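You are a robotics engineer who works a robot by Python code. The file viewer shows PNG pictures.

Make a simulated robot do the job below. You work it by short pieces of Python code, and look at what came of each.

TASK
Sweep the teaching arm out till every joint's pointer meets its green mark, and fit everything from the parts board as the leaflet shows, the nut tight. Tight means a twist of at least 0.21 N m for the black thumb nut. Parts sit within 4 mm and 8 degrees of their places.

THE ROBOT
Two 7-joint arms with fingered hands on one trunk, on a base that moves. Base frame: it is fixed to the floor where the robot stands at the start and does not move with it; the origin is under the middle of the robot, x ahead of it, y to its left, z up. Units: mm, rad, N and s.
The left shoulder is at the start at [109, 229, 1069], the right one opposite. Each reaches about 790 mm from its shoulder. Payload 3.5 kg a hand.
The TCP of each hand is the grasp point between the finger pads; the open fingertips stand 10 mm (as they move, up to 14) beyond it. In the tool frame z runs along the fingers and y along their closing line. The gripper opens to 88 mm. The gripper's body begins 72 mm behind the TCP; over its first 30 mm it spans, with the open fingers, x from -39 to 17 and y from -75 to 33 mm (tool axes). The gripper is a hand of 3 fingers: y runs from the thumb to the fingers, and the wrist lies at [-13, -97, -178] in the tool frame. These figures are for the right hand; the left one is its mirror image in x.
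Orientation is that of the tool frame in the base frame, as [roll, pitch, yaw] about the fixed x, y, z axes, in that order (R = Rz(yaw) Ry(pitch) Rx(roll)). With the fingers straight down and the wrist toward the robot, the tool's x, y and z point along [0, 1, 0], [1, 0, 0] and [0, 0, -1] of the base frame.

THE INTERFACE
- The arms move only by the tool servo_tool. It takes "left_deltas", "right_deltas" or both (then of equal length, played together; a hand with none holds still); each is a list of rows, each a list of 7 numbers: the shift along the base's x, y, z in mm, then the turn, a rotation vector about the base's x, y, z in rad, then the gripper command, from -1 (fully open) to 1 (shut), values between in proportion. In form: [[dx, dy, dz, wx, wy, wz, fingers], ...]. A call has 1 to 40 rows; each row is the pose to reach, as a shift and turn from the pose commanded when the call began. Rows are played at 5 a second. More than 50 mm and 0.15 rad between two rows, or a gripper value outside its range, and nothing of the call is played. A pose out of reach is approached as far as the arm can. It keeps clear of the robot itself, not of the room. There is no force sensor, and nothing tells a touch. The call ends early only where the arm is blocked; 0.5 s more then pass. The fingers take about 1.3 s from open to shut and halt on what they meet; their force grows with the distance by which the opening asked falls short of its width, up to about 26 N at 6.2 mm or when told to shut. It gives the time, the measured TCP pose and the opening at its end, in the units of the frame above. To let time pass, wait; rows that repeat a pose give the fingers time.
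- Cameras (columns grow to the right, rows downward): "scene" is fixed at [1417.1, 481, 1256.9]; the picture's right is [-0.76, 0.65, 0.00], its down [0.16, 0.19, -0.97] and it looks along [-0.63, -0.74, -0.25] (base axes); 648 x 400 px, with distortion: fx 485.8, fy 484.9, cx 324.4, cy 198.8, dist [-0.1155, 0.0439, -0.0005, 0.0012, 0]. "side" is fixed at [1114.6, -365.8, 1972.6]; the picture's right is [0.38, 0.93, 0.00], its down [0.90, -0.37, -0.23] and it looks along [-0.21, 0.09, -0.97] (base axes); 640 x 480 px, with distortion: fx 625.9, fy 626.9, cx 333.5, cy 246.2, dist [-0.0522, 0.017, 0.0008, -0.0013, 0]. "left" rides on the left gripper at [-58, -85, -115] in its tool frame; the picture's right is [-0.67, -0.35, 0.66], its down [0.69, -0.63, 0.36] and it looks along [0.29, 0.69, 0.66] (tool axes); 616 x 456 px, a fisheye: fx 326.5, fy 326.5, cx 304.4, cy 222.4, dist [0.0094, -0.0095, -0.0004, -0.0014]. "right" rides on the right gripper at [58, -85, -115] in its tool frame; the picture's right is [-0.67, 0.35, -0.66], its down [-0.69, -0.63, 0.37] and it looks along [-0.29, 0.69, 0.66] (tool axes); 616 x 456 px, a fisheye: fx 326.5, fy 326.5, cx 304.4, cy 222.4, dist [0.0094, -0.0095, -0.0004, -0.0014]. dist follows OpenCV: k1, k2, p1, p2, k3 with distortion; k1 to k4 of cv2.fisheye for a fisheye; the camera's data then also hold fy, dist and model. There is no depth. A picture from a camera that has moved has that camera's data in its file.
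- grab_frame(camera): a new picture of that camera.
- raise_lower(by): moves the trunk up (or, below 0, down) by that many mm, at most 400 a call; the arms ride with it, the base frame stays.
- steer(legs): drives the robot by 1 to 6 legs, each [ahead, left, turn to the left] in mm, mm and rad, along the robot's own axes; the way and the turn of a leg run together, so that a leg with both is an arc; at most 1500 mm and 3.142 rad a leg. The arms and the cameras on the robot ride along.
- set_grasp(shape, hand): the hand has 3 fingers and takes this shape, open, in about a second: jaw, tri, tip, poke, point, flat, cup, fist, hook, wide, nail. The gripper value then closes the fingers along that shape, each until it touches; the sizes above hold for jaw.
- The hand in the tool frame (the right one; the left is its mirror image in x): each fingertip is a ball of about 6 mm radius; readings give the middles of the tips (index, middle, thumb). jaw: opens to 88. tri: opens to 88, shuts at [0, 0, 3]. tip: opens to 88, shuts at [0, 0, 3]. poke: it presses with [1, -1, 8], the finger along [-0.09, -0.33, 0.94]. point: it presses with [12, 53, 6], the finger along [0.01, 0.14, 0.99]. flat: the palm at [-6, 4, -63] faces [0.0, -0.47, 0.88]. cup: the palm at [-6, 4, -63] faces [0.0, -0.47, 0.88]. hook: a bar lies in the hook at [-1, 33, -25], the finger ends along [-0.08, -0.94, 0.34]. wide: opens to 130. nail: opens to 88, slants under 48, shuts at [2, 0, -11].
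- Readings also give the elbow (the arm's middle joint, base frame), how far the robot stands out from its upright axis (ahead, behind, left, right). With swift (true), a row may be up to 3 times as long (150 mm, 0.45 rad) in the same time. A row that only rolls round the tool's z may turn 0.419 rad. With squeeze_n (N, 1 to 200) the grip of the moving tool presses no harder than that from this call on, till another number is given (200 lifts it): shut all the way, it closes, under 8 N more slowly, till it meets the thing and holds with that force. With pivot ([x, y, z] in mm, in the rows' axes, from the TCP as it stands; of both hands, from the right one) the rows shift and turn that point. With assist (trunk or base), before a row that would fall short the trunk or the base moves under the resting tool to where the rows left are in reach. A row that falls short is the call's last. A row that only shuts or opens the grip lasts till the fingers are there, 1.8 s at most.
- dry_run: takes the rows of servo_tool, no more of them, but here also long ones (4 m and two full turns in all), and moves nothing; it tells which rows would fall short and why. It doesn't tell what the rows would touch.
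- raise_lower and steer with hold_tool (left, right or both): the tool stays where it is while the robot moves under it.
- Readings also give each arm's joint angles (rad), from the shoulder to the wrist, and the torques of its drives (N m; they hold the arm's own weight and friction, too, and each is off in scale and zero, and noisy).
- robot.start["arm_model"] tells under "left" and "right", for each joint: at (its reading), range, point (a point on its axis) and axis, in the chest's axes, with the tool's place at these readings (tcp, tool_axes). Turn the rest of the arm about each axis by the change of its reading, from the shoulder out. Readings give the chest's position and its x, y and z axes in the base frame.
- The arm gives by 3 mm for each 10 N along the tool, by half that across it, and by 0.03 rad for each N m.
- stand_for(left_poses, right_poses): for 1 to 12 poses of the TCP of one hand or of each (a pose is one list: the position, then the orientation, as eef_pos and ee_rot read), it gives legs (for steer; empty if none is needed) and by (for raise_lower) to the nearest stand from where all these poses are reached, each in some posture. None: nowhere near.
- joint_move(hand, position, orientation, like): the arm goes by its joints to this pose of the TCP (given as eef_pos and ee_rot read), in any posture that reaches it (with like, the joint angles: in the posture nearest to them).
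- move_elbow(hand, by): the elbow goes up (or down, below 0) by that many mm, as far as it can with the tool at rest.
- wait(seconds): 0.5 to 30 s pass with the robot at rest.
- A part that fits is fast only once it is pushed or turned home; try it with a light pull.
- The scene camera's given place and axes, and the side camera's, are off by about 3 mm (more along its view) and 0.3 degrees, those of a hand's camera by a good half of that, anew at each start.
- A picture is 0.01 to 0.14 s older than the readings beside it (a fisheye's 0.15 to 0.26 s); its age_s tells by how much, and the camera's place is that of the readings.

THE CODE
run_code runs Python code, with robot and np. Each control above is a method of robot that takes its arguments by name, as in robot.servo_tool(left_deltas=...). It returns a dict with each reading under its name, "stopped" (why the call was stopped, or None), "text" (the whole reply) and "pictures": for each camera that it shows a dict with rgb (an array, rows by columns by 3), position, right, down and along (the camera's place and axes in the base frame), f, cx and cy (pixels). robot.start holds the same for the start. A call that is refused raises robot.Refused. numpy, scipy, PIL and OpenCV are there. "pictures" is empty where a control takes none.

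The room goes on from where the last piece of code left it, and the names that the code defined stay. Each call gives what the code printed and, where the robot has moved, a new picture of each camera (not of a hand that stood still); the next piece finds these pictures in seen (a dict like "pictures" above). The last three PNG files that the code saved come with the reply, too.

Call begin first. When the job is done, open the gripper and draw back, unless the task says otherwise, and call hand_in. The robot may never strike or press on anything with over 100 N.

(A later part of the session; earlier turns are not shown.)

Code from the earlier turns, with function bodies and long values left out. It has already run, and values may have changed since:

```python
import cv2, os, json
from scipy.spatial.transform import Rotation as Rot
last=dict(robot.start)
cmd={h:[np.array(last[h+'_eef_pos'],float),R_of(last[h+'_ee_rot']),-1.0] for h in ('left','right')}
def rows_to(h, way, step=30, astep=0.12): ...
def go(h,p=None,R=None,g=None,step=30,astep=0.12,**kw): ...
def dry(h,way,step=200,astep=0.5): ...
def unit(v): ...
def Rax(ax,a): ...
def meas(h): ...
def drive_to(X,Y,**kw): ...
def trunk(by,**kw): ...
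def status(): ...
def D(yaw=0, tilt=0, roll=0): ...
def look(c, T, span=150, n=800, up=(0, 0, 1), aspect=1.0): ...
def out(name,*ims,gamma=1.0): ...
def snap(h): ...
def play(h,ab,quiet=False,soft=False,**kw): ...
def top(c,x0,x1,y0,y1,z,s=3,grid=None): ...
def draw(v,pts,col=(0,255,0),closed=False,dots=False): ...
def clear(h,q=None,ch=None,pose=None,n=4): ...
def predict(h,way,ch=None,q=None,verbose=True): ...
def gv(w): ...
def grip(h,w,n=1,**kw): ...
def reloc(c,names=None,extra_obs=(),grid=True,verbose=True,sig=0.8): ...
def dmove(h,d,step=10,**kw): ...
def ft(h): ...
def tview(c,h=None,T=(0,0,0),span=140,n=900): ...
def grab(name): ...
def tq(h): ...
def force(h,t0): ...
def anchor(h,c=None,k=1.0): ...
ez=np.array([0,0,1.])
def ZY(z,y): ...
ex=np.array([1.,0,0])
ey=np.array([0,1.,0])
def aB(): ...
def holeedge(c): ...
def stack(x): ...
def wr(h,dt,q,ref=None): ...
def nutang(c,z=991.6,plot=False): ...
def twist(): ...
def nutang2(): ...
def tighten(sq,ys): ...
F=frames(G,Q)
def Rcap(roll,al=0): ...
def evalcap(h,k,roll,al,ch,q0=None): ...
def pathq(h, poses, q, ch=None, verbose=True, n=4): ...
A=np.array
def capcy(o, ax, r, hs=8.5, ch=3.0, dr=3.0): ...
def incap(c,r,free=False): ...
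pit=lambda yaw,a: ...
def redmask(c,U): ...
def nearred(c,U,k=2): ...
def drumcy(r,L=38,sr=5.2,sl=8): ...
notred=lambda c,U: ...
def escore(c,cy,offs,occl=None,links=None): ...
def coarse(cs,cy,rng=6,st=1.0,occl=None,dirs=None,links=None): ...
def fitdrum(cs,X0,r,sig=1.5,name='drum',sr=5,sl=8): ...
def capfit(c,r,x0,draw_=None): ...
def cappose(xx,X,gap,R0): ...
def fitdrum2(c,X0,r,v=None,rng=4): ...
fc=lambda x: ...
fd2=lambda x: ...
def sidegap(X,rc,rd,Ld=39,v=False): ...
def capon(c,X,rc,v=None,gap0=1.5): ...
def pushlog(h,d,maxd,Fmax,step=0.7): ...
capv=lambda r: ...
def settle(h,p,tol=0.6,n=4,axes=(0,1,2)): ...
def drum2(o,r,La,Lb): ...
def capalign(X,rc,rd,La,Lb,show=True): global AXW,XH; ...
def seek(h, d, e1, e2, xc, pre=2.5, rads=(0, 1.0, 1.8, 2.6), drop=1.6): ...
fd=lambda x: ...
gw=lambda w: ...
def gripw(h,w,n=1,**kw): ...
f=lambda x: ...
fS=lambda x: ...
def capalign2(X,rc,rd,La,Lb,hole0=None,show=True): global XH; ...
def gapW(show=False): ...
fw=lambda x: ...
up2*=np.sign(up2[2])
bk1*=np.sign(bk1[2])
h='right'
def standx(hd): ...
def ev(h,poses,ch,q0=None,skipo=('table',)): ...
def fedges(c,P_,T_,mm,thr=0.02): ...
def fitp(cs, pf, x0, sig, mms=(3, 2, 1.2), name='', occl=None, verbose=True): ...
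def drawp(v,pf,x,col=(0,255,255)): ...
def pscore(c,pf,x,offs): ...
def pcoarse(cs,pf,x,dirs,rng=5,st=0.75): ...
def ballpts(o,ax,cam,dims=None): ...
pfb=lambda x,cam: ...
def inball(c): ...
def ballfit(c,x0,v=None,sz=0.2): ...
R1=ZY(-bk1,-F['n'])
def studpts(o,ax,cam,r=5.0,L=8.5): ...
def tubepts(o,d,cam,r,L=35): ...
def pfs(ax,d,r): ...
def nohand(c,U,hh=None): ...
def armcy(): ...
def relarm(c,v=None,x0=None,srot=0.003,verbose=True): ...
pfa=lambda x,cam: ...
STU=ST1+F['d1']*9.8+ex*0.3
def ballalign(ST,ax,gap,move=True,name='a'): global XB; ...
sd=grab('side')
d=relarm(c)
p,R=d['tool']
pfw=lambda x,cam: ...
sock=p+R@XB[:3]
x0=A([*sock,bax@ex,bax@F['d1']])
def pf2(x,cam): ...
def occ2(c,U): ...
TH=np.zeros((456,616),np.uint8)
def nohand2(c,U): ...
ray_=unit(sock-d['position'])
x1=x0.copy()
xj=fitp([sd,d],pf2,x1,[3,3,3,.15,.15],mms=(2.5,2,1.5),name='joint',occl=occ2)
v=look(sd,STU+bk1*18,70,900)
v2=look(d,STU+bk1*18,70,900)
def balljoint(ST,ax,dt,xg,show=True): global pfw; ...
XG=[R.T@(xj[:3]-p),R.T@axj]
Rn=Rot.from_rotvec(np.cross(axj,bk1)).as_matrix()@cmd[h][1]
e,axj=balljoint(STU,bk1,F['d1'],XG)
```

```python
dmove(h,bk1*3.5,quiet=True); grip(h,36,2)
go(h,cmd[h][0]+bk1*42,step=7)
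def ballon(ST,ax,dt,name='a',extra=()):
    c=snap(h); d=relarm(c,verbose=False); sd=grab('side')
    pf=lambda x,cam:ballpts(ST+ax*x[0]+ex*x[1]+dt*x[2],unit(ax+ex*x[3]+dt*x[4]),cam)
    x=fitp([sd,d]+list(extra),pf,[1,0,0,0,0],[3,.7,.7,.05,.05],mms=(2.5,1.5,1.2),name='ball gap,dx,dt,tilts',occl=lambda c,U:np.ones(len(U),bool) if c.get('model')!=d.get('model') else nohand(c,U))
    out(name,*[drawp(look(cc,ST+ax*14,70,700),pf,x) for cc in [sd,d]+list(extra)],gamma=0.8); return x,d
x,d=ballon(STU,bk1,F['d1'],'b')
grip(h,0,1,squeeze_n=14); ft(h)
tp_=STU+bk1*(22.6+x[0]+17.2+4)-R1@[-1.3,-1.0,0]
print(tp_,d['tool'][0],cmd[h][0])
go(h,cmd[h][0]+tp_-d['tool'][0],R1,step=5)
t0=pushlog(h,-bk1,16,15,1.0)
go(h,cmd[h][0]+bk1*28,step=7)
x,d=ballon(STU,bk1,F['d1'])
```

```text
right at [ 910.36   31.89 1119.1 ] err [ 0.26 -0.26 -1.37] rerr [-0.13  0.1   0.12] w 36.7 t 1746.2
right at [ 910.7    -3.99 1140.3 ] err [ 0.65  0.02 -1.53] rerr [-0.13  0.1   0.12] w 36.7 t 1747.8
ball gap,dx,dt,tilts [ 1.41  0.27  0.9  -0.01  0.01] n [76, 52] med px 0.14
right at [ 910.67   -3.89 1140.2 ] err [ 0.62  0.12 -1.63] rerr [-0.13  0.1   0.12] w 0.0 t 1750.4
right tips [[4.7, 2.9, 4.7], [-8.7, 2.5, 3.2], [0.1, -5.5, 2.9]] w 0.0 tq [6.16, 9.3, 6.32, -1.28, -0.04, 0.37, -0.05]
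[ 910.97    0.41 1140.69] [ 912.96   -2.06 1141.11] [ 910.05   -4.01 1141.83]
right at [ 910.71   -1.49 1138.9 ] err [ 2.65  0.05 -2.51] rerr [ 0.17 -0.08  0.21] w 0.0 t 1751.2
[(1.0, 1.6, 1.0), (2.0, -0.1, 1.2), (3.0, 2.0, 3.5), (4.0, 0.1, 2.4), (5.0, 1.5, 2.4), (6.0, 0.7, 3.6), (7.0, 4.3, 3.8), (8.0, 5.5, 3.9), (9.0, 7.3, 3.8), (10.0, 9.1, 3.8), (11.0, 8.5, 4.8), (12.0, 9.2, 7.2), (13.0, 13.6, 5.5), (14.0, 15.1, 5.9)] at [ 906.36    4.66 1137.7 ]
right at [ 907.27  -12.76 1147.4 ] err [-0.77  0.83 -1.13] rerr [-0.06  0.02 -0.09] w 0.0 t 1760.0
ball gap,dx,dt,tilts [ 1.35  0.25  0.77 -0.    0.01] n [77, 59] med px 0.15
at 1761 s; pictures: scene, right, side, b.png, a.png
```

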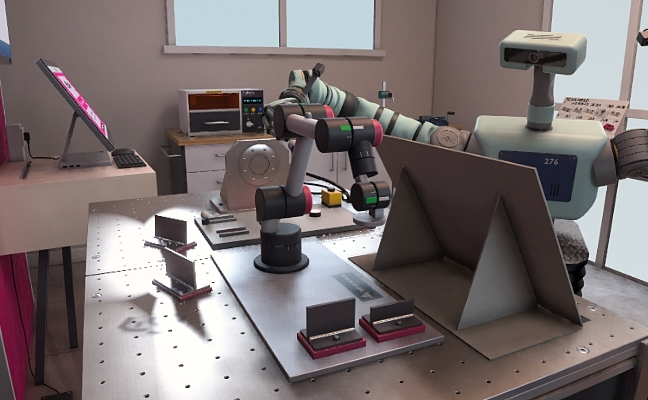

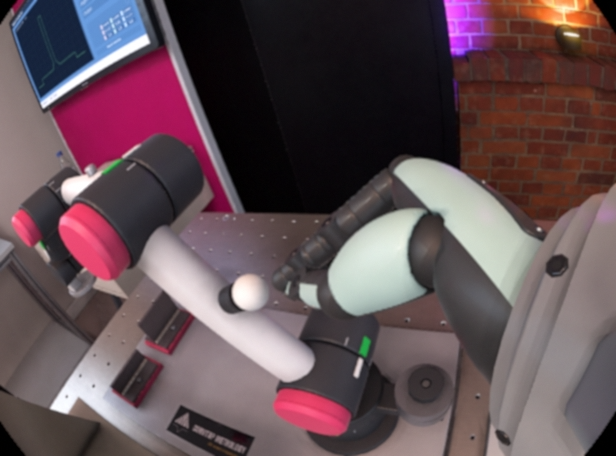

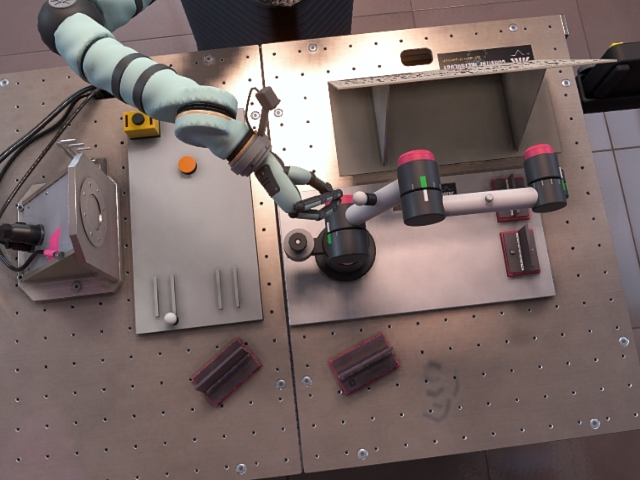

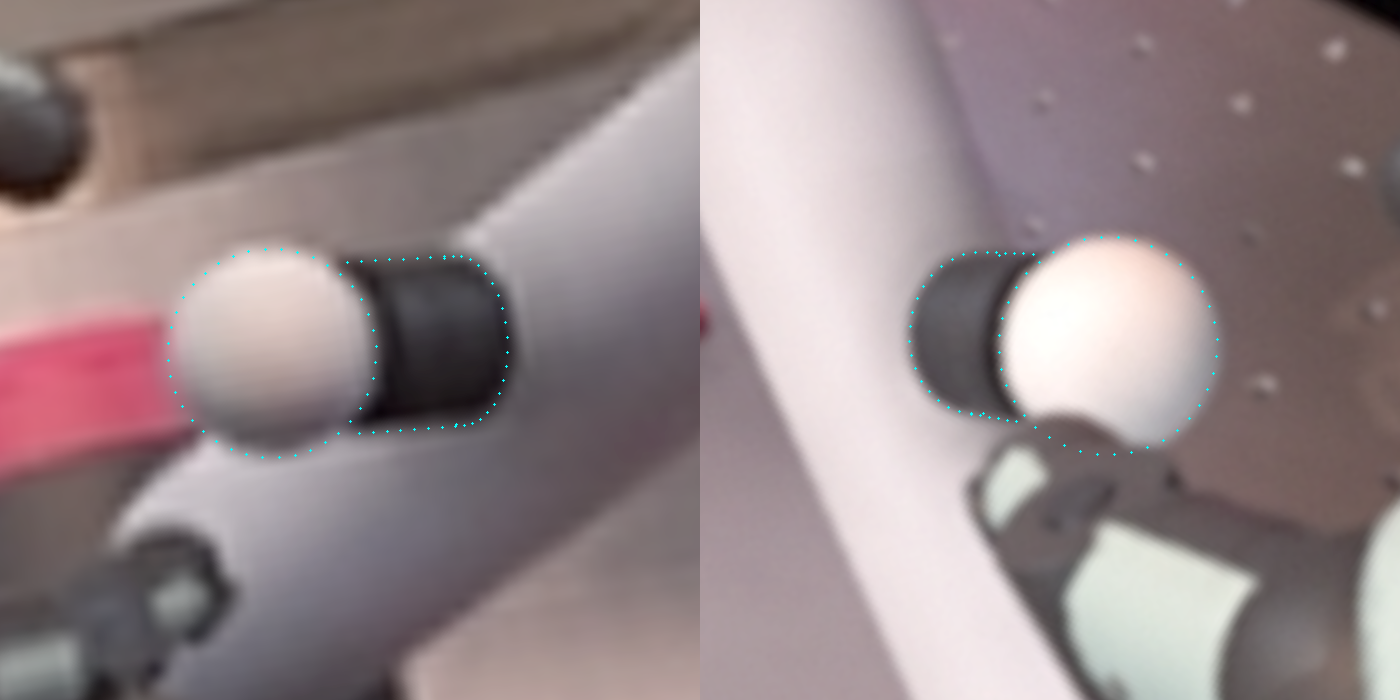

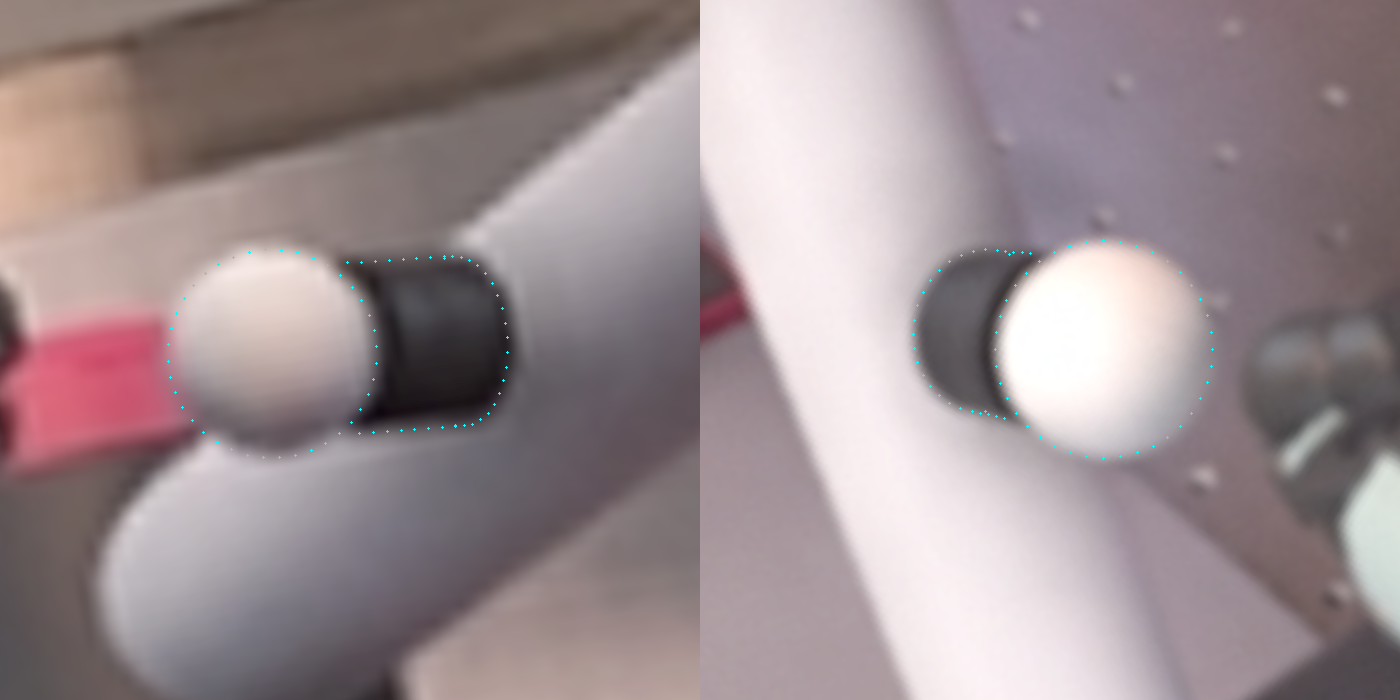

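```python
grip(h,36,2)
c=snap(h); d=relarm(c,verbose=False)
tp_=STU+ex*0.25+F['d1']*0.8+bk1*(1.4+11)-R1@[-1.3,-1.5,0]
go(h,cmd[h][0]+tp_-d['tool'][0],R1,step=6)
c=snap(h); d=relarm(c,verbose=False); go(h,cmd[h][0]+(tp_-d['tool'][0])*0.8,R1,step=6)
grip(h,0,2,squeeze_n=8)
def gapside(ST,ax,dt,x0=1.4):
    sd=grab('side')
    def pf(x,cam):
        P_,T_,m=ballpts(ST+ax*x[0]+ex*x[1]+dt*0.8,ax,cam); e=unit(np.cross(ax,cam-ST)); e*=-np.sign(e[0]); return P_,T_,m&((P_-ST)@e>-3)
    return fitp([sd],pf,[x0,0.25],[3,.7],mms=(2.5,2,1.5),verbose=False).round(2)
print(gapside(STU,bk1,F['d1'])); t0=tq(h); x0=meas(h)[0]@bk1
for i in range(5):
    dmove(h,bk1*0.6,quiet=True); f_=force(h,t0)@bk1; g=gapside(STU,bk1,F['d1']); print(round(f_,1),round(meas(h)[0]@bk1-x0,1),g)
    if f_>5 or g[0]>2.6: break
out('a',look(grab('side'),STU+bk1*14,70,700),look(grab(h),STU+bk1*14,70,700),gamma=0.8)
```

```text
right at [ 907.2   -12.89 1147.3 ] err [-0.84  0.71 -1.23] rerr [-0.06  0.02 -0.09] w 35.3 t 1762.0
right at [ 908.23   27.33 1124.2 ] err [-1.82 -1.08 -1.78] rerr [-0.06  0.02 -0.09] w 35.4 t 1764.5
right at [ 909.66   27.43 1123.5 ] err [-1.21 -1.6  -2.31] rerr [-0.06  0.02 -0.09] w 35.4 t 1765.6
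right at [ 909.38   27.66 1123.8 ] err [-1.48 -1.37 -2.01] rerr [-0.06  0.02 -0.09] w 11.0 t 1767.3
[0.85 0.05]
1.5 -0.1 [0.82 0.04]
1.3 -0.5 [0.84 0.04]
3.4 -0.2 [0.85 0.04]
4.6 1.3 [0.87 0.07]
6.0 1.2 [0.73 0.15]
at 1770 s; pictures: scene, right, side, a.png
```

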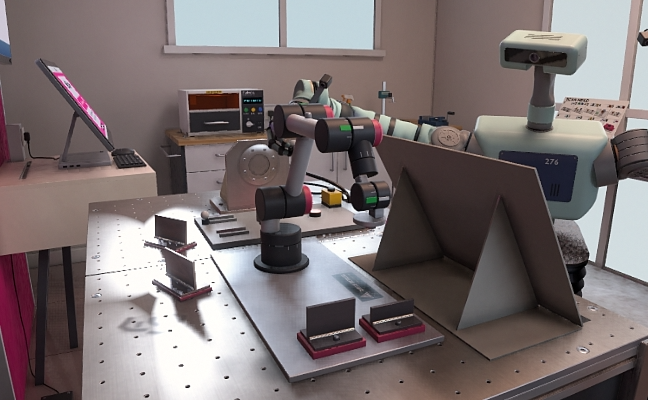

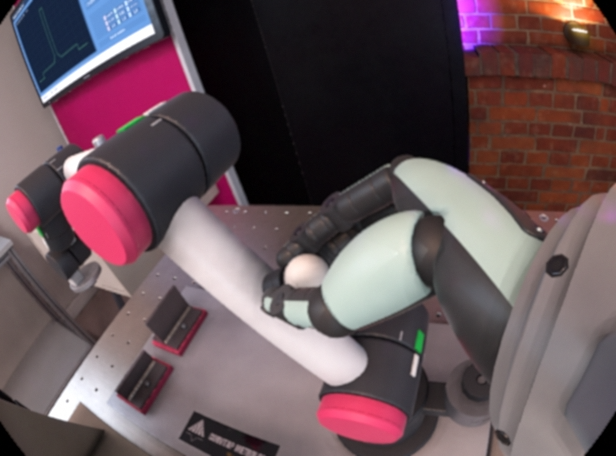

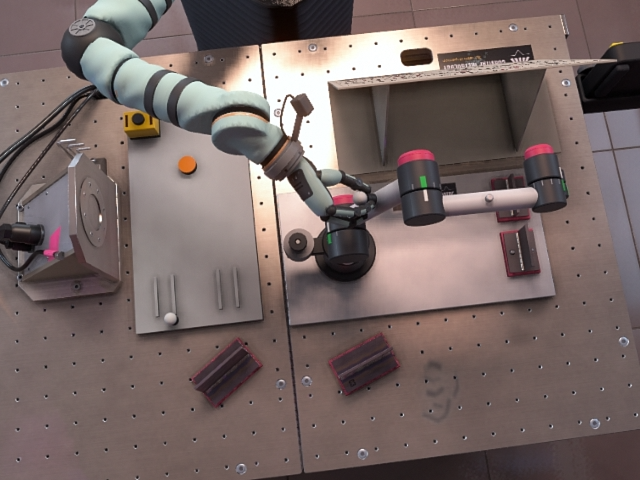

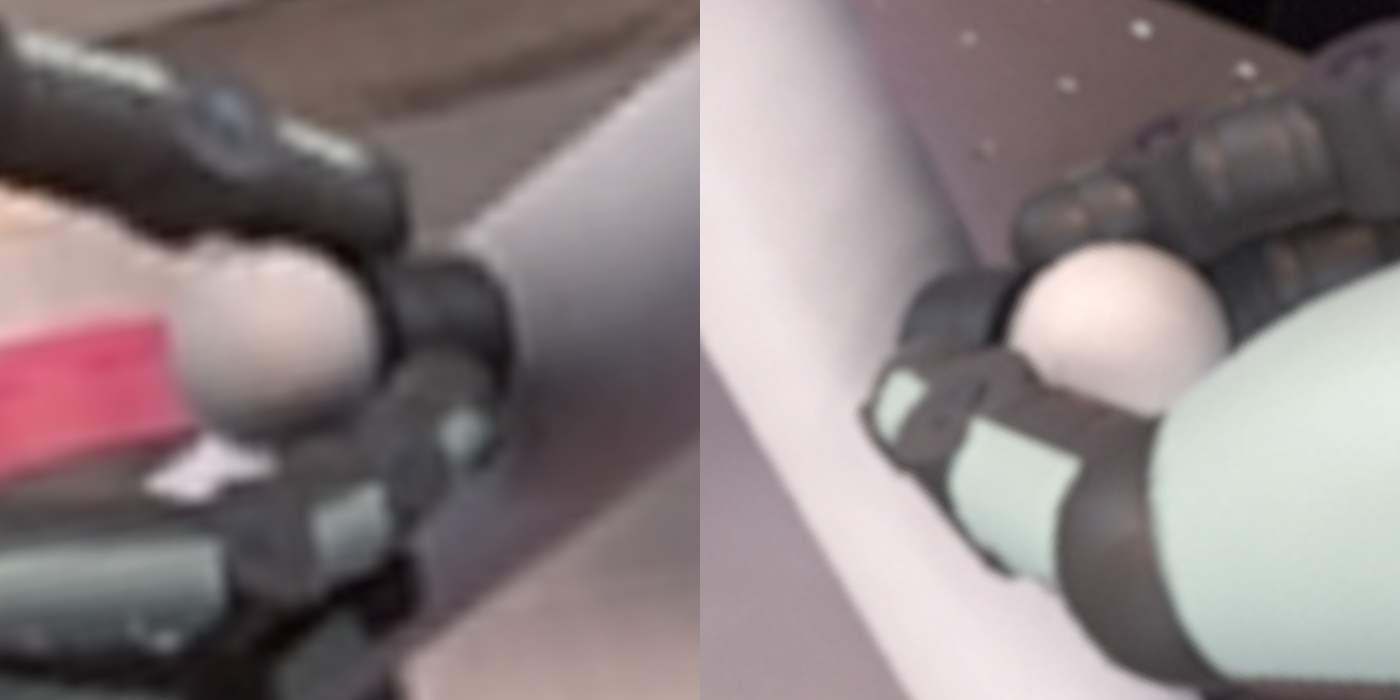

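```python
dmove(h,-bk1*2.5,quiet=True); grip(h,35,2)
go(h,cmd[h][0]+bk1*60,step=8); print(gapside(STU,bk1,F['d1']))
B2=A([1020.3,-309.4,906.5]); Rg=D(-58)
way=[(A([890,-170,1100.]),D(-10,0,25),gv(31)),(A([950,-260,1000.]),D(-45),None),(B2+ez*45+2*Rg[:,0],Rg,None)]
predict(h,way+[(B2,Rg,None)]); dry(h,way+[(B2,Rg,None)])
play(h,rows_to(h,way,20,0.1)); print(last[h+'_joint angles'],clear(h))
c=reloc(snap(h),names=[]); anchor(h,c)
xb=fitp([c],pfb,[1020.3,-309.4,896.5],[2,2,.1],name='ball2')
v=look(c,B2,90,900); drawp(v,pfb,xb)
tg=A([xb[0],xb[1],906.8])+1.5*Rg[:,0]+1.0*Rg[:,1]
for t_,r_ in (([5,9,3],6),([-9,9,3.5],6),([0.5,-14.5,2.5],6),([0.5,-21.5,2],6)):
    X=tg+Rg@A(t_); a=np.linspace(0,2*np.pi,30); draw(v,X+6*np.c_[np.cos(a),np.sin(a),0*a],(255,255,0))
out('a',v,top(c,985,1045,-340,-280,902.5,s=12,grid=10),gamma=0.7)
```

```text
right at [ 910.44   27.96 1124.9 ] err [-0.43 -0.64 -1.16] rerr [-0.06  0.02 -0.09] w 33.8 t 1772.0
right at [ 911.1   -23.32 1154.5 ] err [ 0.31 -0.26 -2.09] rerr [ 0.11 -0.1  -0.06] w 33.7 t 1774.1
[0.91 0.06]
pred right err 0.0 margin 0.29 q [ 1.03  1.38 -0.41  0.69  1.24 -1.85  1.84] elbow [ 677.45 -284.6  1049.8 ] [(9, 'fingers', 'table'), (13, 'thumb', 'table'), (55, 'fore', 'fixture'), (55, 'upper', 'fixture')]
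every row is in reach
right fingertips at the last pose, as now bent (base frame): [[907.0, -600.0, 902.0], [894.0, -603.0, 902.0], [889.0, -555.0, 902.0]]
right at [1022.1  -308.73  949.1 ] err [ 0.1  -0.39 -2.4 ] rerr [-0.14  0.05  0.22] w 30.8 t 1779.3
[1.145, 1.428, -0.457, 0.679, 1.281, -1.927, 1.822] [(56, 'fingers', 'table'), (61, 'thumb', 'table'), (80, 'fore', 'fixture'), (80, 'palm', 'fixture')]
reloc n 9 [ 0.18 -0.57  0.07] [ 0.03 -0.   -0.05] rms 0.2906460072054319 tcp [1022.47 -309.48  949.41] tcp-cmd [ 0.47 -1.14 -2.09]
ball2 [1020.24 -308.7   896.52] n [69] med px 0.18
at 1780 s; pictures: scene, right, side, a.png
```

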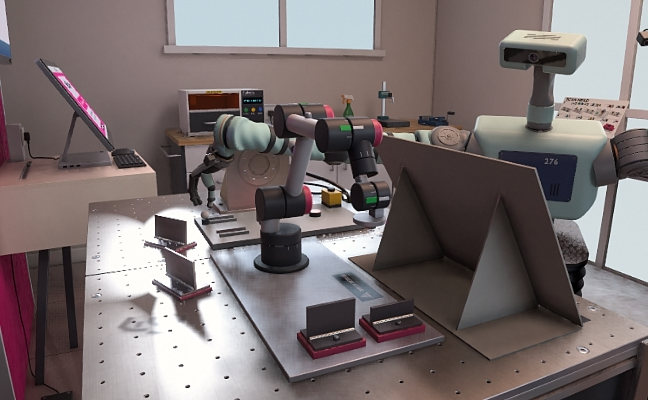

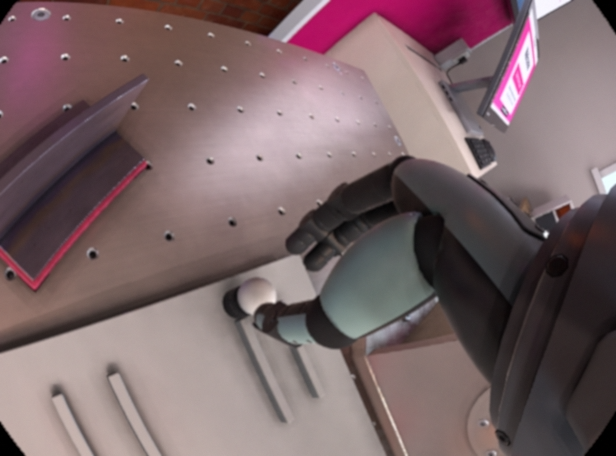

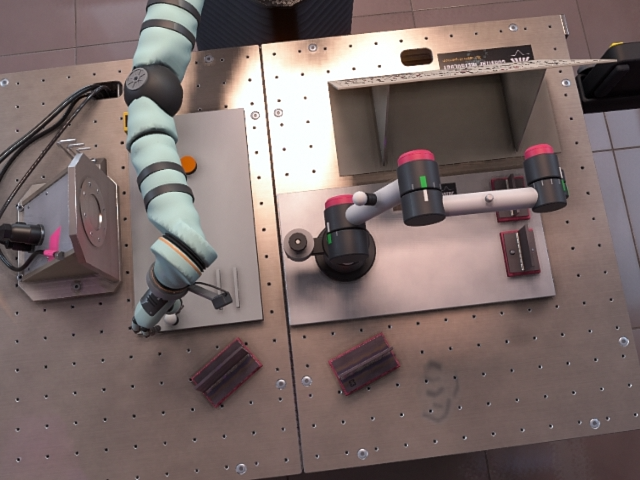

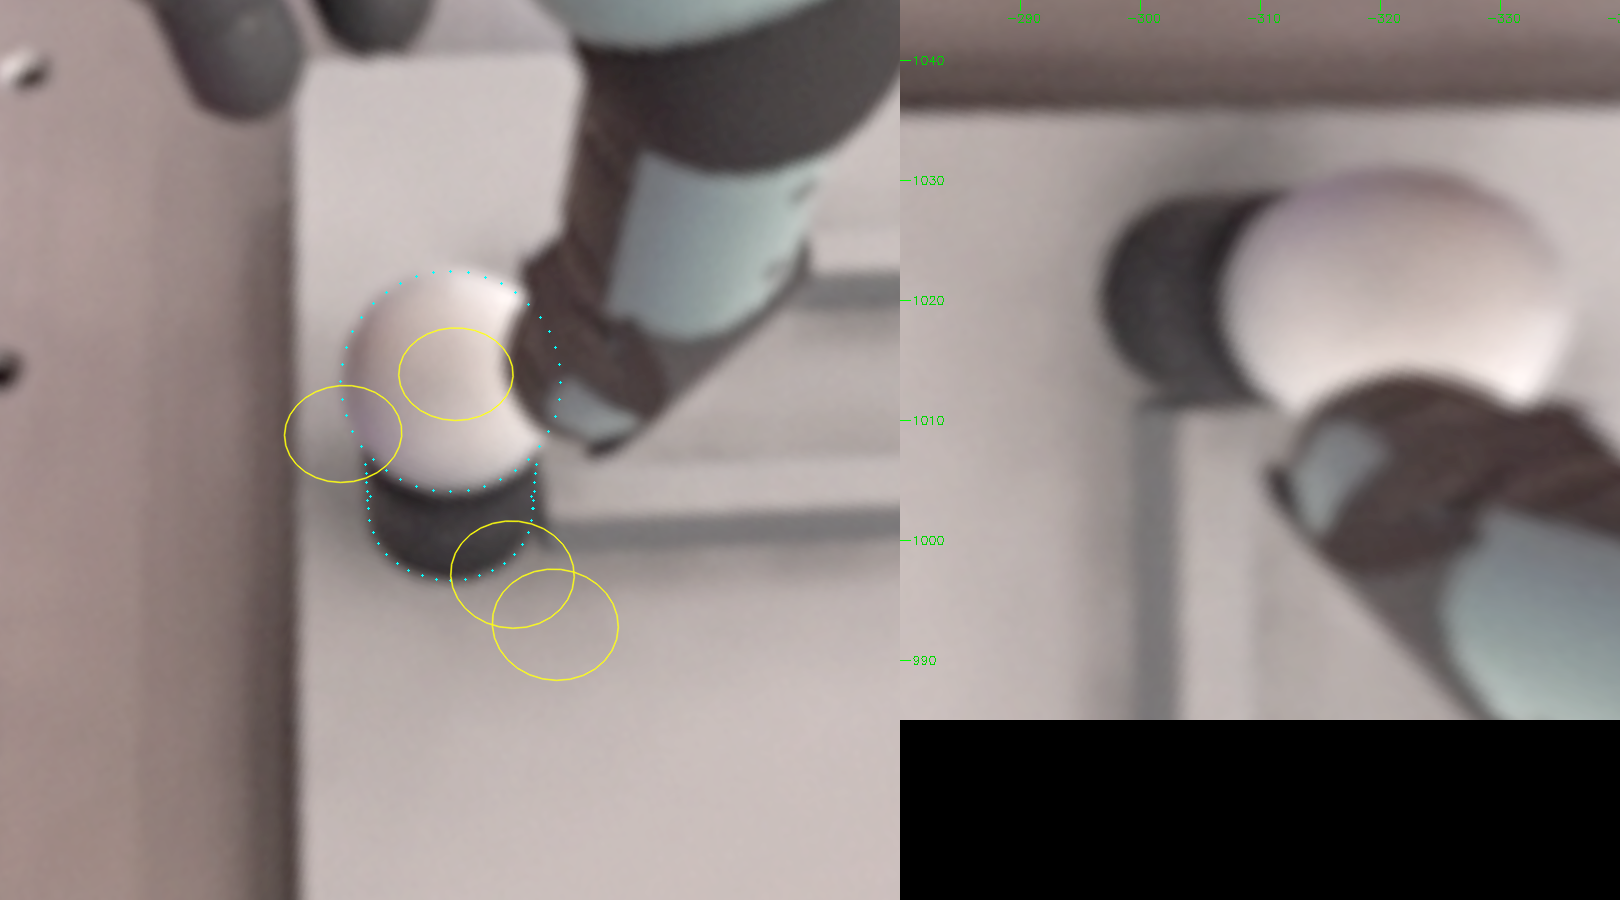

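```python
Rg=D(-61); tg=A([xb[0],xb[1],907.0])+1.3*Rg[:,0]+1.3*Rg[:,1]
go(h,tg+ez*30,Rg,step=8); go(h,tg+ez*1,step=6); settle(h,tg)
c=snap(h); xb=fitp([c],pfb,xb,[2,2,.1],name='ball2'); print('in tool',c['tool'][1].T@(xb-c['tool'][0])); ft(h)
out('a',drawp(tview(c,T=(0,0,0),span=80,n=800),pfb,xb),gamma=0.7)
```

```text
right at [1021.45 -309.75  937.6 ] err [-0.56 -0.54  0.6 ] rerr [-0.25 -0.21  0.18] w 30.8 t 1780.6
right at [1021.6  -309.18  908.5 ] err [-0.41  0.02  0.5 ] rerr [-0.25 -0.21  0.18] w 30.8 t 1782.1
settled [1021.41 -308.51  906.  ] cmd [1022.1  -308.39  907.02]
ball2 [1020.37 -307.89  896.51] n [62] med px 0.19
in tool [-0.77 -1.55 10.24]
right tips [[4.9, 21.5, 3.3], [-8.9, 22.6, 3.6], [0.1, -21.6, 3.2]] w 30.8 tq [9.46, 12.16, 3.79, 1.37, -0.39, -0.11, -0.04]
at 1785 s; pictures: scene, right, side, a.png
```

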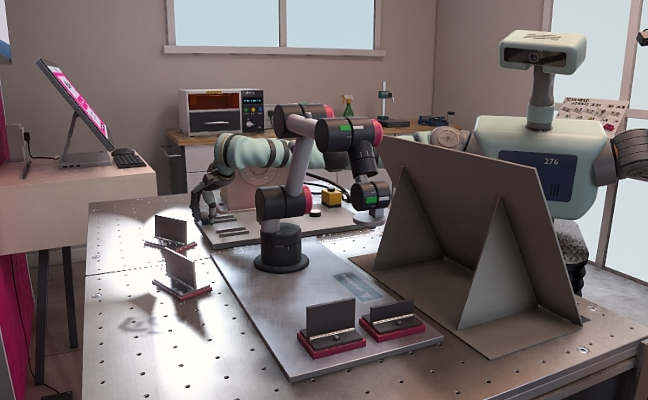

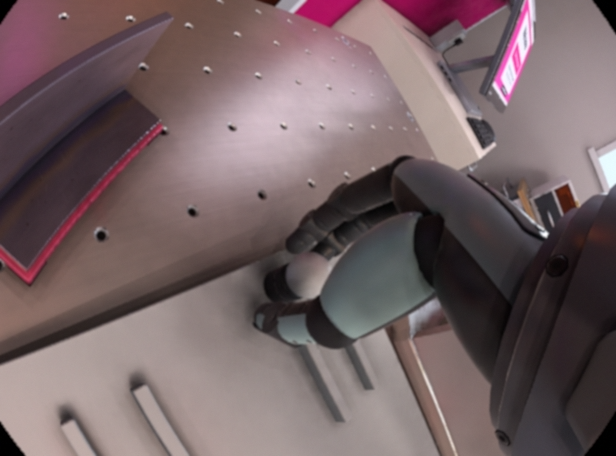

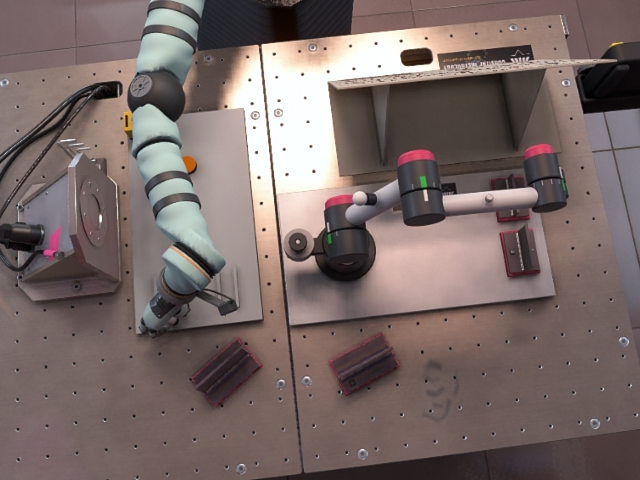

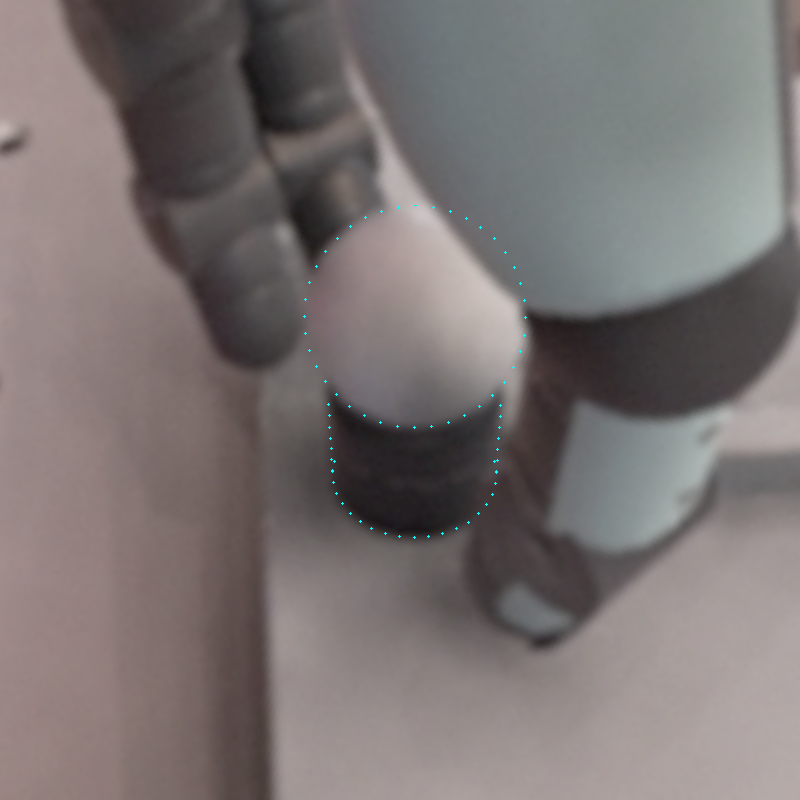

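```python
dmove(h,[0,0,0.6],quiet=True)
grip(h,0,2,squeeze_n=8); ft(h)
cb=snap(h); v0=tview(cb,span=60,n=700); XB=ballfit(cb,[-1,-1.5,cb['tool'][0][2]-896.5,0,0],v0)
dmove(h,[0,0,30],step=6); go(h,A([930,-260,1000.]),D(-40),step=15); go(h,A([800,-200,1120.]),D(5),step=20)
c=snap(h); ft(h); v=tview(c,span=60,n=700); XB=ballfit(c,XB,v)
out('a',v0,v,gamma=0.6); print(last[h+'_joint angles'])
trunk(210); status()
```

```text
right at [1022.43 -309.16  908.4 ] err [ 0.32 -0.77  0.78] rerr [-0.25 -0.21  0.18] w 12.4 t 1786.9
right tips [[5.1, 11.1, 3.4], [-9.8, 11.5, 2.9], [0.3, -12.5, 2.1]] w 12.4 tq [8.51, 12.27, 3.71, 1.68, -0.34, -0.06, -0.05]
ball in hand [-2.02 -0.22 12.18 -0.01  0.02] n [57] med px 0.25
right at [1021.7  -309.16  938.6 ] err [-0.4  -0.76  0.98] rerr [-0.25 -0.21  0.18] w 11.5 t 1788.9
right at [ 929.8  -259.52 1002.4 ] err [-0.2   0.48  2.4 ] rerr [ 0.18  0.12 -0.25] w 11.6 t 1791.7
right at [ 797.62 -200.25 1121.2 ] err [-2.38 -0.25  1.2 ] rerr [ 0.3  -0.12 -0.38] w 11.6 t 1794.9
right tips [[5.3, 10.9, 3.4], [-9.4, 10.8, 3.6], [-0.8, -13.4, 1.7]] w 11.6 tq [1.71, 5.81, 5.06, -2.73, -0.19, 0.11, 0.01]
ball in hand [-1.97 -0.47 12.2  -0.04  0.04] n [60] med px 0.2
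[1.189, 2.396, -0.714, 1.885, 2.232, -1.513, 1.25]
chest [ 136.04 -115.57 1283.7 ] [-358.0, 97.0]
left [ 337.13  388.04 1424.5 ] w 49.5 jaw elbow [ -10.37  350.14 1466.3 ] q [2.033, 1.295, -1.223, 1.693, 2.168, -1.854, 1.463]
right [ 799.87 -200.13 1328.9 ] w 12.4 jaw elbow [ 498.91 -421.6  1476.7 ] q [0.311, 2.264, -0.182, 1.698, 2.182, -1.374, 1.246]
base [147.73 -98.93  44.71] chest [ 136.04 -115.57 1283.7 ] [-358.0, 97.0]
at 1799 s; pictures: scene, right, left, side, a.png
```

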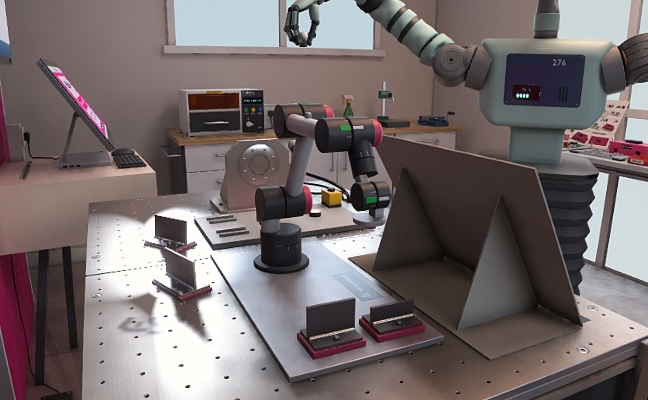

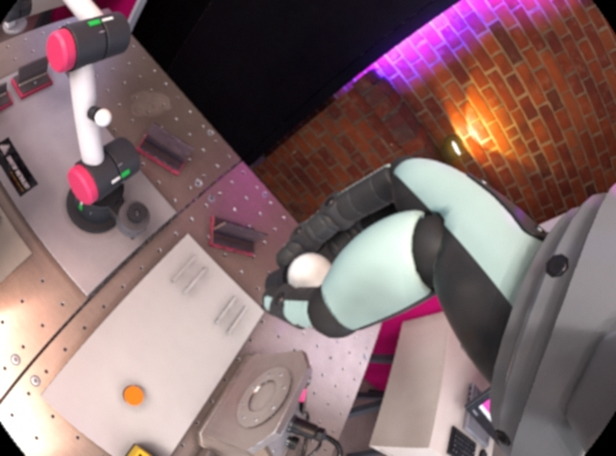

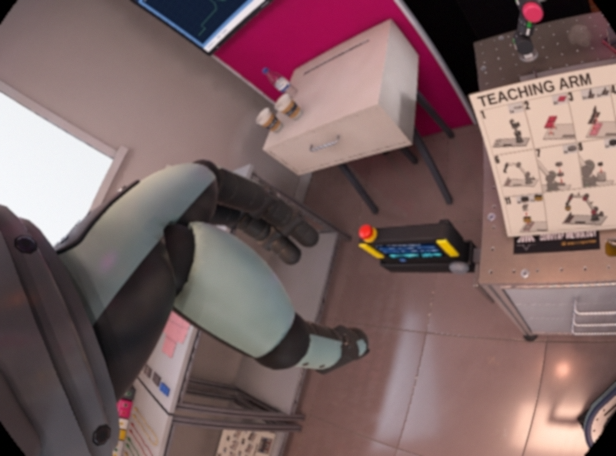

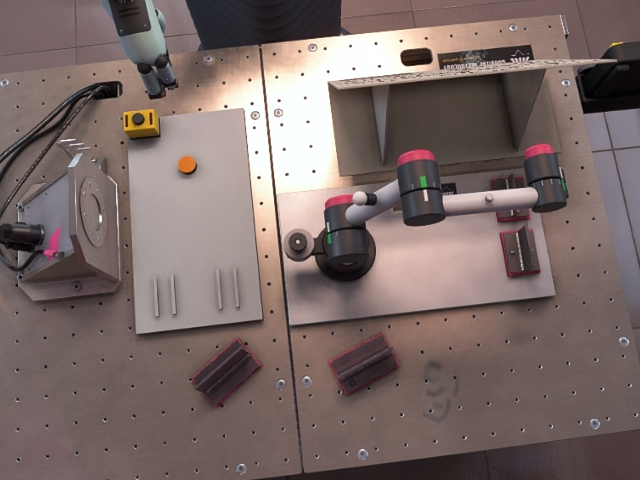

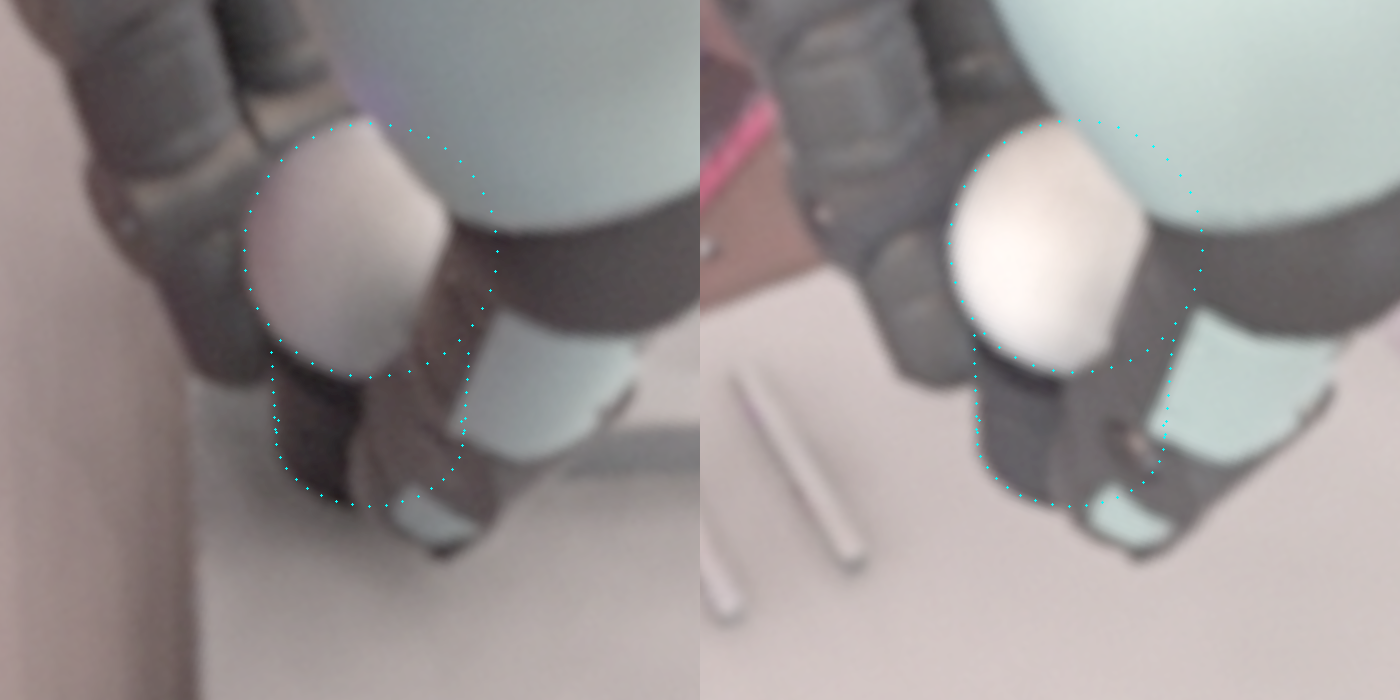

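```python
drive_to(148,300); status()
ST2=F['E']+F['d2']*86-F['n']*17.9+up2*14.06
R2=ZY(-up2,-F['n'])@Rax(ez,np.radians(-5))
way=[(ST2+up2*60+ex*10,R2,None)]
predict(h,way+[(ST2+up2*10,R2,None)]); dry(h,way+[(ST2+up2*10,R2,None)])
play(h,rows_to(h,way,20,0.1)); print(last[h+'_joint angles'],clear(h))
c1=snap(h); v=look(c1,ST2,300,900); d1_=relarm(c1,v)
go(h,ST2+up2*45+ex*15-ey*20,R2,step=15); c2=snap(h); d2_=relarm(c2)
sd=grab('side'); sc=grab('scene')
pfa=lambda x,cam:studpts(ST2+F['d2']*x[0]+ex*x[1],up2,cam,x[2],x[3])
for cc in (d1_,d2_,sc): fitp([cc],pfa,[0,0,4.8,8.5],[2,1,.2,.3],mms=(2.5,1.5,1),name='s,dx,r,L')
xa=fitp([d1_,d2_,sc],pfa,[0,0,4.8,8.5],[2,1,.3,1],mms=(2,1.2,1),name='all')
out('a',*[drawp(look(cc,ST2+up2*4,40,470),pfa,xa) for cc in (d1_,d2_,sc,sd)],gamma=1.1); out('b',v,look(sc,ST2+up2*30,150,900),gamma=0.7)
```

```text
base [148.31 290.93  44.77]
left [ 334.36  784.54 1426.5 ] w 49.5 jaw elbow [ -10.02  741.5  1463.7 ] q [2.039, 1.295, -1.223, 1.688, 2.176, -1.861, 1.463]
right [ 799.13  197.98 1329.4 ] w 10.7 jaw elbow [ 497.06  -25.78 1476.7 ] q [0.305, 2.267, -0.176, 1.693, 2.19, -1.382, 1.243]
base [148.31 290.93  44.77] chest [ 136.92  280.51 1283.2 ] [-358.0, 96.0]
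pred right err 0.0 margin 0.12 q [-1.    2.4   0.44  0.98  2.41 -0.86  0.67] elbow [ 583.93   78.19 1426.67] [(-3, 'fingers', 'tarm'), (2, 'thumb', 'tarm'), (61, 'palm', 'tarm'), (92, 'wrist', 'tarm')]
every row is in reach
right fingertips at the last pose, as now bent (base frame): [[974.0, -83.0, 1201.0], [972.0, -98.0, 1201.0], [951.0, -84.0, 1202.0]]
right at [ 956.82  181.32 1254.4 ] err [-2.31 -2.54  1.1 ] rerr [ 0.22 -0.03  0.04] w 10.6 t 1805.0
[-0.984, 2.433, 0.489, 0.815, 2.529, -1.035, 0.6] [(50, 'fingers', 'tarm'), (53, 'thumb', 'tarm'), (115, 'palm', 'tarm'), (141, 'wrist', 'tarm')]
arm shift [-1.83 -1.93 -0.63  0.01 -0.    0.  ] n [423] med px 0.34
right at [ 963.17  160.47 1240.  ] err [-0.95 -2.96  1.7 ] rerr [ 0.22 -0.03  0.15] w 10.6 t 1806.4
arm shift [-1.9  -2.01 -0.86  0.02 -0.01  0.01] n [328] med px 0.3
s,dx,r,L [ 0.19 -0.25  4.1   8.56] n [33] med px 0.33
s,dx,r,L [ 0.36 -1.03  3.66 11.3 ] n [36] med px 0.35
s,dx,r,L [2.05 1.07 4.88 8.68] n [37] med px 0.14
all [ 0.08 -0.38  4.19  8.7 ] n [35, 37, 36] med px 0.38
at 1807 s; pictures: scene, right, left, side, a.png, b.png
```

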